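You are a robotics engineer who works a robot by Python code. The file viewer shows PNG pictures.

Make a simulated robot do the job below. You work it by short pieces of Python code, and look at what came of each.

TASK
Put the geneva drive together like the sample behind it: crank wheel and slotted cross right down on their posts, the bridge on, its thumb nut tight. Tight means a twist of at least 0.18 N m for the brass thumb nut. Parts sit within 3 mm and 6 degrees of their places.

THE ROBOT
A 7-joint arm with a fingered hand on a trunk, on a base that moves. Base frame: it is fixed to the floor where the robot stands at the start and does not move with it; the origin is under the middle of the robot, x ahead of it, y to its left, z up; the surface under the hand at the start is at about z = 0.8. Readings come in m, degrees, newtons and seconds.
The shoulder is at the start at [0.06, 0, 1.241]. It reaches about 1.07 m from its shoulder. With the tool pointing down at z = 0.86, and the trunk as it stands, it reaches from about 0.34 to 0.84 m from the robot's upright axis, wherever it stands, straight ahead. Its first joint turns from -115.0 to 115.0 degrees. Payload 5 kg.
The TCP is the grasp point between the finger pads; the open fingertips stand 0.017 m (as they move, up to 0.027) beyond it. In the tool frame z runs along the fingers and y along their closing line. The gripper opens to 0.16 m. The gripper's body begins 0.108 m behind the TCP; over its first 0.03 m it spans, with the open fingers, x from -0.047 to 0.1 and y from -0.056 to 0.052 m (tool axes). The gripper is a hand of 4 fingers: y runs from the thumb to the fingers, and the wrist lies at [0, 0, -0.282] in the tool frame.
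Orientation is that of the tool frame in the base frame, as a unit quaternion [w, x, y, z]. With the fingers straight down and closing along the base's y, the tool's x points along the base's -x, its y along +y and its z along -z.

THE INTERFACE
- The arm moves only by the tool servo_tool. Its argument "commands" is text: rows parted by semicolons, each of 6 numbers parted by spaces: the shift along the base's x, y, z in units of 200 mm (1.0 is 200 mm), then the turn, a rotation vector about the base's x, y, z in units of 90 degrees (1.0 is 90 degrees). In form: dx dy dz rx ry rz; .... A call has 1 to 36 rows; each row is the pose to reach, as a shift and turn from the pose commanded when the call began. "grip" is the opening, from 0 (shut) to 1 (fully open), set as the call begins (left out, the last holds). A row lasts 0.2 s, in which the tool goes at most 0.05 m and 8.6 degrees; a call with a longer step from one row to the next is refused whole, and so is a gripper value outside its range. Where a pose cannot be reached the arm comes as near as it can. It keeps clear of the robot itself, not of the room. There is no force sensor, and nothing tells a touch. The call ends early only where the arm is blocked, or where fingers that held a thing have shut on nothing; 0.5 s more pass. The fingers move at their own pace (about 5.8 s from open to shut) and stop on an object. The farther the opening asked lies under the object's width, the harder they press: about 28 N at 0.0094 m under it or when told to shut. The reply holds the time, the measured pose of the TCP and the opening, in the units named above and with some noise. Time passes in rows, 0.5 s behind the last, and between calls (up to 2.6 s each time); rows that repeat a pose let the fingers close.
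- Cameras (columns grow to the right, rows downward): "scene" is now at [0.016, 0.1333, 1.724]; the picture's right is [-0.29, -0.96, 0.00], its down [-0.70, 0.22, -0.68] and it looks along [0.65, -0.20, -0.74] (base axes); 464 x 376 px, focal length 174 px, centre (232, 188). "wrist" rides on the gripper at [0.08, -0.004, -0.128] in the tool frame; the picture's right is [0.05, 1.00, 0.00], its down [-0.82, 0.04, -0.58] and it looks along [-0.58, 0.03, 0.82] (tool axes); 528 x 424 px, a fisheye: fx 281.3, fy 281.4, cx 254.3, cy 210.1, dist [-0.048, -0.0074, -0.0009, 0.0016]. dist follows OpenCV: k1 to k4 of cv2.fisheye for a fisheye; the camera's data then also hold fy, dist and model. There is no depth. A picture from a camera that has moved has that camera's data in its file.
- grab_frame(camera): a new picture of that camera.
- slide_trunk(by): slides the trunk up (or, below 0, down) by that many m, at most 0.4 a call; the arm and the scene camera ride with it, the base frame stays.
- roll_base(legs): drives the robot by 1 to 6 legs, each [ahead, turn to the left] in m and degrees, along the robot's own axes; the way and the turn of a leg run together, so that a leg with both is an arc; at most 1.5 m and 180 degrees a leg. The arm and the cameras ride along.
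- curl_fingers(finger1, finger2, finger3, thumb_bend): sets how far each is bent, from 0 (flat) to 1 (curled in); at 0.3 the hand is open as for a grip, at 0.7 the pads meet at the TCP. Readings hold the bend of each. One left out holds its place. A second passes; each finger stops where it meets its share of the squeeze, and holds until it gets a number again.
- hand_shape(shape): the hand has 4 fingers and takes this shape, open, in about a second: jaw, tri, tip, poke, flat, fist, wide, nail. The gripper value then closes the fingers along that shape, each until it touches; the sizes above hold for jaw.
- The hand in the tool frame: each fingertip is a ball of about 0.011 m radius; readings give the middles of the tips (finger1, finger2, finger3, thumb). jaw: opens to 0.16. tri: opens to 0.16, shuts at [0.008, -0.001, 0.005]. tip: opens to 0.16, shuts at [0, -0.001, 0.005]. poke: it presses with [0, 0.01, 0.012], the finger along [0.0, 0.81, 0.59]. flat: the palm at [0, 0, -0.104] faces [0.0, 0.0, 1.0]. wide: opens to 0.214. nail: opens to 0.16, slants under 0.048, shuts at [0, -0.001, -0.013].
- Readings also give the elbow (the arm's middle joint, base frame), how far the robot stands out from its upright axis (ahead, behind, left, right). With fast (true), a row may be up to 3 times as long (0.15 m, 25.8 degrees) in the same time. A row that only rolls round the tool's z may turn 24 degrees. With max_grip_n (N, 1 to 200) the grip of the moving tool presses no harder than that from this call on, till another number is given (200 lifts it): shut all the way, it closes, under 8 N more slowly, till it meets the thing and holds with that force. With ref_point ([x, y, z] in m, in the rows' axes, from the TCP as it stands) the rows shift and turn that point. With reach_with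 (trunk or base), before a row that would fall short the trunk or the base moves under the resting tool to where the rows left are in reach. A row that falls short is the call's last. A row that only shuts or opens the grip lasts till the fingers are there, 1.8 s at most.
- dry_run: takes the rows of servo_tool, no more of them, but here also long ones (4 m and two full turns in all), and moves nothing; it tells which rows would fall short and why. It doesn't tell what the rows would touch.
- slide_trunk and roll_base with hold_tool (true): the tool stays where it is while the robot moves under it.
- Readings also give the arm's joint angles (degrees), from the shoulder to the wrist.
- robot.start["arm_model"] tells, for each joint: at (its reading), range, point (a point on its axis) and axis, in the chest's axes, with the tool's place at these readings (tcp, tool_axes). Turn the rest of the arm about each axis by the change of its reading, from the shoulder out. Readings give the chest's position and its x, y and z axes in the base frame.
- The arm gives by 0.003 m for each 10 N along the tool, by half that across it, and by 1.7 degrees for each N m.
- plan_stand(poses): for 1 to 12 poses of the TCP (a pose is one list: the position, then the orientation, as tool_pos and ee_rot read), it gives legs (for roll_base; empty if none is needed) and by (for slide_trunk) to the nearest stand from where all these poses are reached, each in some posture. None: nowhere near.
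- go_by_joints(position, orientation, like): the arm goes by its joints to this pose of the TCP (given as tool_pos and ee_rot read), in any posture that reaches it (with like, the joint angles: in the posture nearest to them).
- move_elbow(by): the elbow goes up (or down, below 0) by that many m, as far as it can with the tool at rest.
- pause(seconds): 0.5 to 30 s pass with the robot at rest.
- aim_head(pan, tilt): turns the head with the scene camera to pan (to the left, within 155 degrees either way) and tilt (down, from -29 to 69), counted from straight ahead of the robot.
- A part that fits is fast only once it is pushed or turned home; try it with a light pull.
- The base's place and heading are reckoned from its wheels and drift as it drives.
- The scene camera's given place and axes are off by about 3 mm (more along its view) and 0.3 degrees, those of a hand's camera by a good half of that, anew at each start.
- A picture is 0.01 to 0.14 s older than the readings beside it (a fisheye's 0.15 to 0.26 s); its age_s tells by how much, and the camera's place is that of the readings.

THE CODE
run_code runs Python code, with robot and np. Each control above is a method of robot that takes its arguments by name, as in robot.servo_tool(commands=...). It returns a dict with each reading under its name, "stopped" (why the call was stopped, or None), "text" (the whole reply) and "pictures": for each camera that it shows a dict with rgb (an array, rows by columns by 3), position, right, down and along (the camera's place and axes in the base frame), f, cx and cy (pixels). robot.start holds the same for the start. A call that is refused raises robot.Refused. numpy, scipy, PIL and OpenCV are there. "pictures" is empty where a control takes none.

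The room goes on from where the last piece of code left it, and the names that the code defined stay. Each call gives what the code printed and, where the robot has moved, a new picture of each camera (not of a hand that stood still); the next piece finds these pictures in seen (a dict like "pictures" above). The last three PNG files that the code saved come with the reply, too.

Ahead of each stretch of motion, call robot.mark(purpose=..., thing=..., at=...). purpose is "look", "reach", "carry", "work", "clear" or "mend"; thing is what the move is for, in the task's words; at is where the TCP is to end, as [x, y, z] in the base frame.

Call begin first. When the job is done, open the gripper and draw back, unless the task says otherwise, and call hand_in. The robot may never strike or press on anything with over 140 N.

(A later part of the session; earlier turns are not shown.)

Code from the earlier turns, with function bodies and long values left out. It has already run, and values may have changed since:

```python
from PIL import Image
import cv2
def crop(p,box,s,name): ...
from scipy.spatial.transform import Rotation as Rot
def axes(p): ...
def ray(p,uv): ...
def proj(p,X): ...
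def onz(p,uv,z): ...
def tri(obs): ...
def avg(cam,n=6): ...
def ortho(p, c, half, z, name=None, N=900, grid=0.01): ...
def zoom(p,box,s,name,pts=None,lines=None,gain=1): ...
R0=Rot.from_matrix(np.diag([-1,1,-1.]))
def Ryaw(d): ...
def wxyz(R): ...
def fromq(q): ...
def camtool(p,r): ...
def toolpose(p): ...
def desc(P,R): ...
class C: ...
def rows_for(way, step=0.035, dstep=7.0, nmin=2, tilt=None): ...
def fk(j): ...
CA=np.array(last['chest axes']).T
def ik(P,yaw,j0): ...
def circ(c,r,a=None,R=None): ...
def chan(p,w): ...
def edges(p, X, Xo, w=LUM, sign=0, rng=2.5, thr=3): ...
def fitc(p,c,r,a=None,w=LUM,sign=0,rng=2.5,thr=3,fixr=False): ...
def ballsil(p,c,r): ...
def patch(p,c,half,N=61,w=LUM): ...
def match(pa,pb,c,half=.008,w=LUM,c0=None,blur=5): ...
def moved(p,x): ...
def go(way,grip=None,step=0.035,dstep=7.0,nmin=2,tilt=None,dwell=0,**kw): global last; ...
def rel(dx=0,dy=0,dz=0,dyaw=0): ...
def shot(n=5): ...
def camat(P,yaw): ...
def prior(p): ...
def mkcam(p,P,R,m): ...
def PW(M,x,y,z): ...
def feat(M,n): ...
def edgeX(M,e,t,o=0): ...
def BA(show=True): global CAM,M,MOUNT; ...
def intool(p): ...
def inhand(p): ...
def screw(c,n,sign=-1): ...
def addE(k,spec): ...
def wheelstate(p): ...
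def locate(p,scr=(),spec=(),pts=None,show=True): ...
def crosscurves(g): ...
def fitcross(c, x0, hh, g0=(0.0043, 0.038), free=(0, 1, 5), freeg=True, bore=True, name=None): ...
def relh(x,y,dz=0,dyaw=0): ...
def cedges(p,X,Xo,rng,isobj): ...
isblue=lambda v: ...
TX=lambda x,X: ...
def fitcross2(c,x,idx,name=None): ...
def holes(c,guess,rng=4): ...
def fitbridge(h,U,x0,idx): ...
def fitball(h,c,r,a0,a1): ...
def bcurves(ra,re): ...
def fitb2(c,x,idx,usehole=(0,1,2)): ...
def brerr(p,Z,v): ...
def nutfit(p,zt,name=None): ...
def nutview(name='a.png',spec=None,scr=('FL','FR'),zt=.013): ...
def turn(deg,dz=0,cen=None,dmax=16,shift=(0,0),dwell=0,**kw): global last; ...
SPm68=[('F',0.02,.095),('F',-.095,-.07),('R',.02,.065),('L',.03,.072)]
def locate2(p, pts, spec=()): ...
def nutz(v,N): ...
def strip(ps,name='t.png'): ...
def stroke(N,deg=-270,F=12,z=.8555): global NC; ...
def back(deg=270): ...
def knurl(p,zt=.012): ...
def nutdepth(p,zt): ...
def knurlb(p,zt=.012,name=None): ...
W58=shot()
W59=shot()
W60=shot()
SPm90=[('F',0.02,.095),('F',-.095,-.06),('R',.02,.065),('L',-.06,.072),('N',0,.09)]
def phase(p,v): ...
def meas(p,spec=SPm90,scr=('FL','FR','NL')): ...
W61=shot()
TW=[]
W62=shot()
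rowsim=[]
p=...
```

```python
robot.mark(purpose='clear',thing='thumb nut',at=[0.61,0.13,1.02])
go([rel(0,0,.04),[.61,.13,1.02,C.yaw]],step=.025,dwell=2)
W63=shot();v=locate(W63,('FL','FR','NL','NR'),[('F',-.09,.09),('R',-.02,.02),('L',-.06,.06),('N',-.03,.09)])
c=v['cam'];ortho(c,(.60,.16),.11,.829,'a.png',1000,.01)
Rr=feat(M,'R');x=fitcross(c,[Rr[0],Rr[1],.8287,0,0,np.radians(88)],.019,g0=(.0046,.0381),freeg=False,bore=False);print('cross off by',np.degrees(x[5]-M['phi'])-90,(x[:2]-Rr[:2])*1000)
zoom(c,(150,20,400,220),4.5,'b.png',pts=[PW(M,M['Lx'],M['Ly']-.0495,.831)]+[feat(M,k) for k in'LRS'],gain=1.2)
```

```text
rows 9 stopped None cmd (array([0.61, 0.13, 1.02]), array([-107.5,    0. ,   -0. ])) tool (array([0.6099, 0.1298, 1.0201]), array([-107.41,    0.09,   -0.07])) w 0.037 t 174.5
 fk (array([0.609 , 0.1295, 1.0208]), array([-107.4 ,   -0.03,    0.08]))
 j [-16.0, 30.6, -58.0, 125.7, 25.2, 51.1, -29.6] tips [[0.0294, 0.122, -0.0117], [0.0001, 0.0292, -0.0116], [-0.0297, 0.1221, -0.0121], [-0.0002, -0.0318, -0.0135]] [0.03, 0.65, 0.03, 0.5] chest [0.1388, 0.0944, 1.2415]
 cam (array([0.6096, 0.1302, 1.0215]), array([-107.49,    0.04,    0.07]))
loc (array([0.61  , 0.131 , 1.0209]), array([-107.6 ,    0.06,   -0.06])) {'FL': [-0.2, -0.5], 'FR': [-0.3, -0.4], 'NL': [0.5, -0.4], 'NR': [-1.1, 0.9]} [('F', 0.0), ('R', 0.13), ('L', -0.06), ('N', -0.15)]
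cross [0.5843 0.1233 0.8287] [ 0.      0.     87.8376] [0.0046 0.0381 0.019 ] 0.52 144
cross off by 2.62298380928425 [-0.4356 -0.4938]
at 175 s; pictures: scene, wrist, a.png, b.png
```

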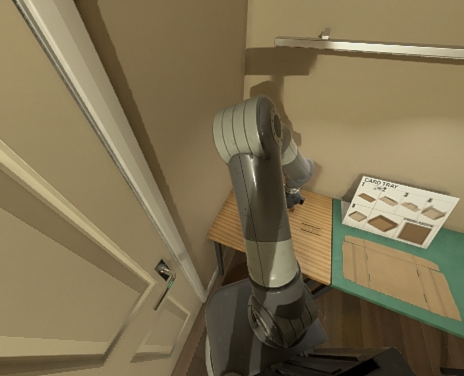

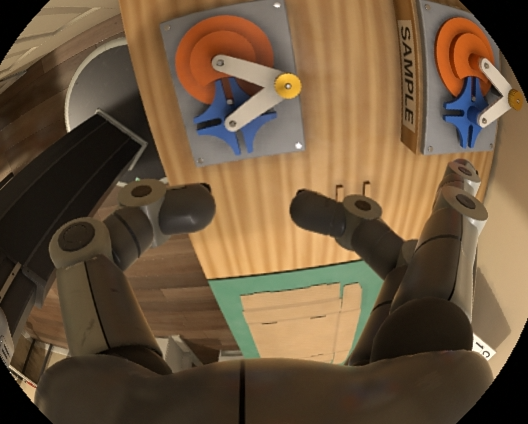

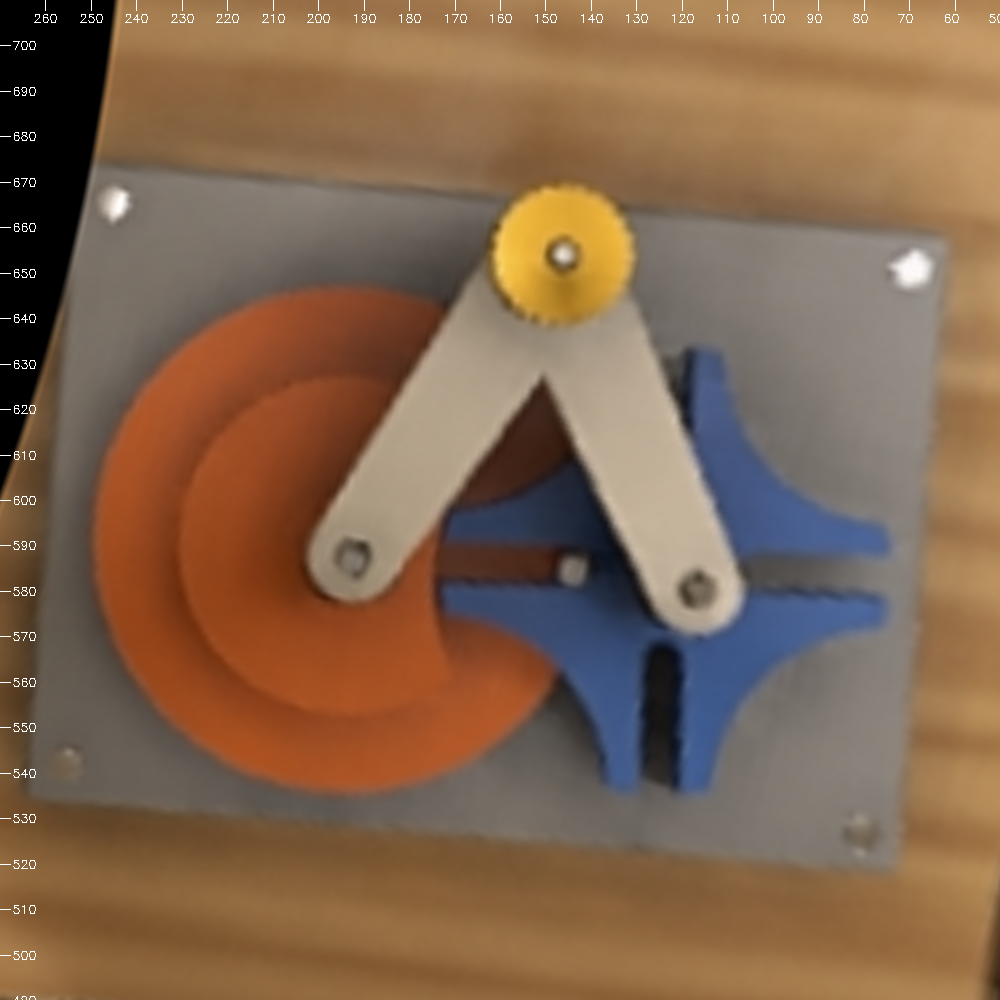

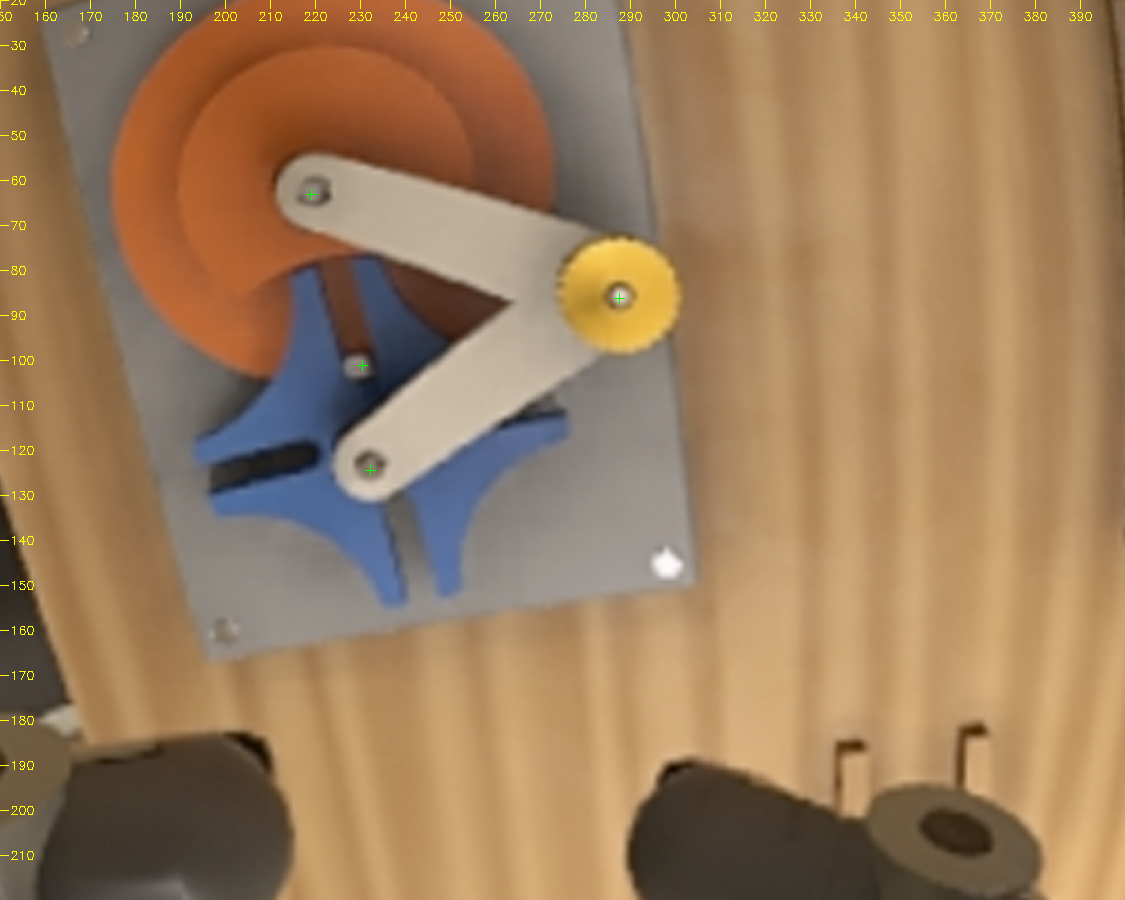

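Request:
hand_in()

```text
Handed in.
```

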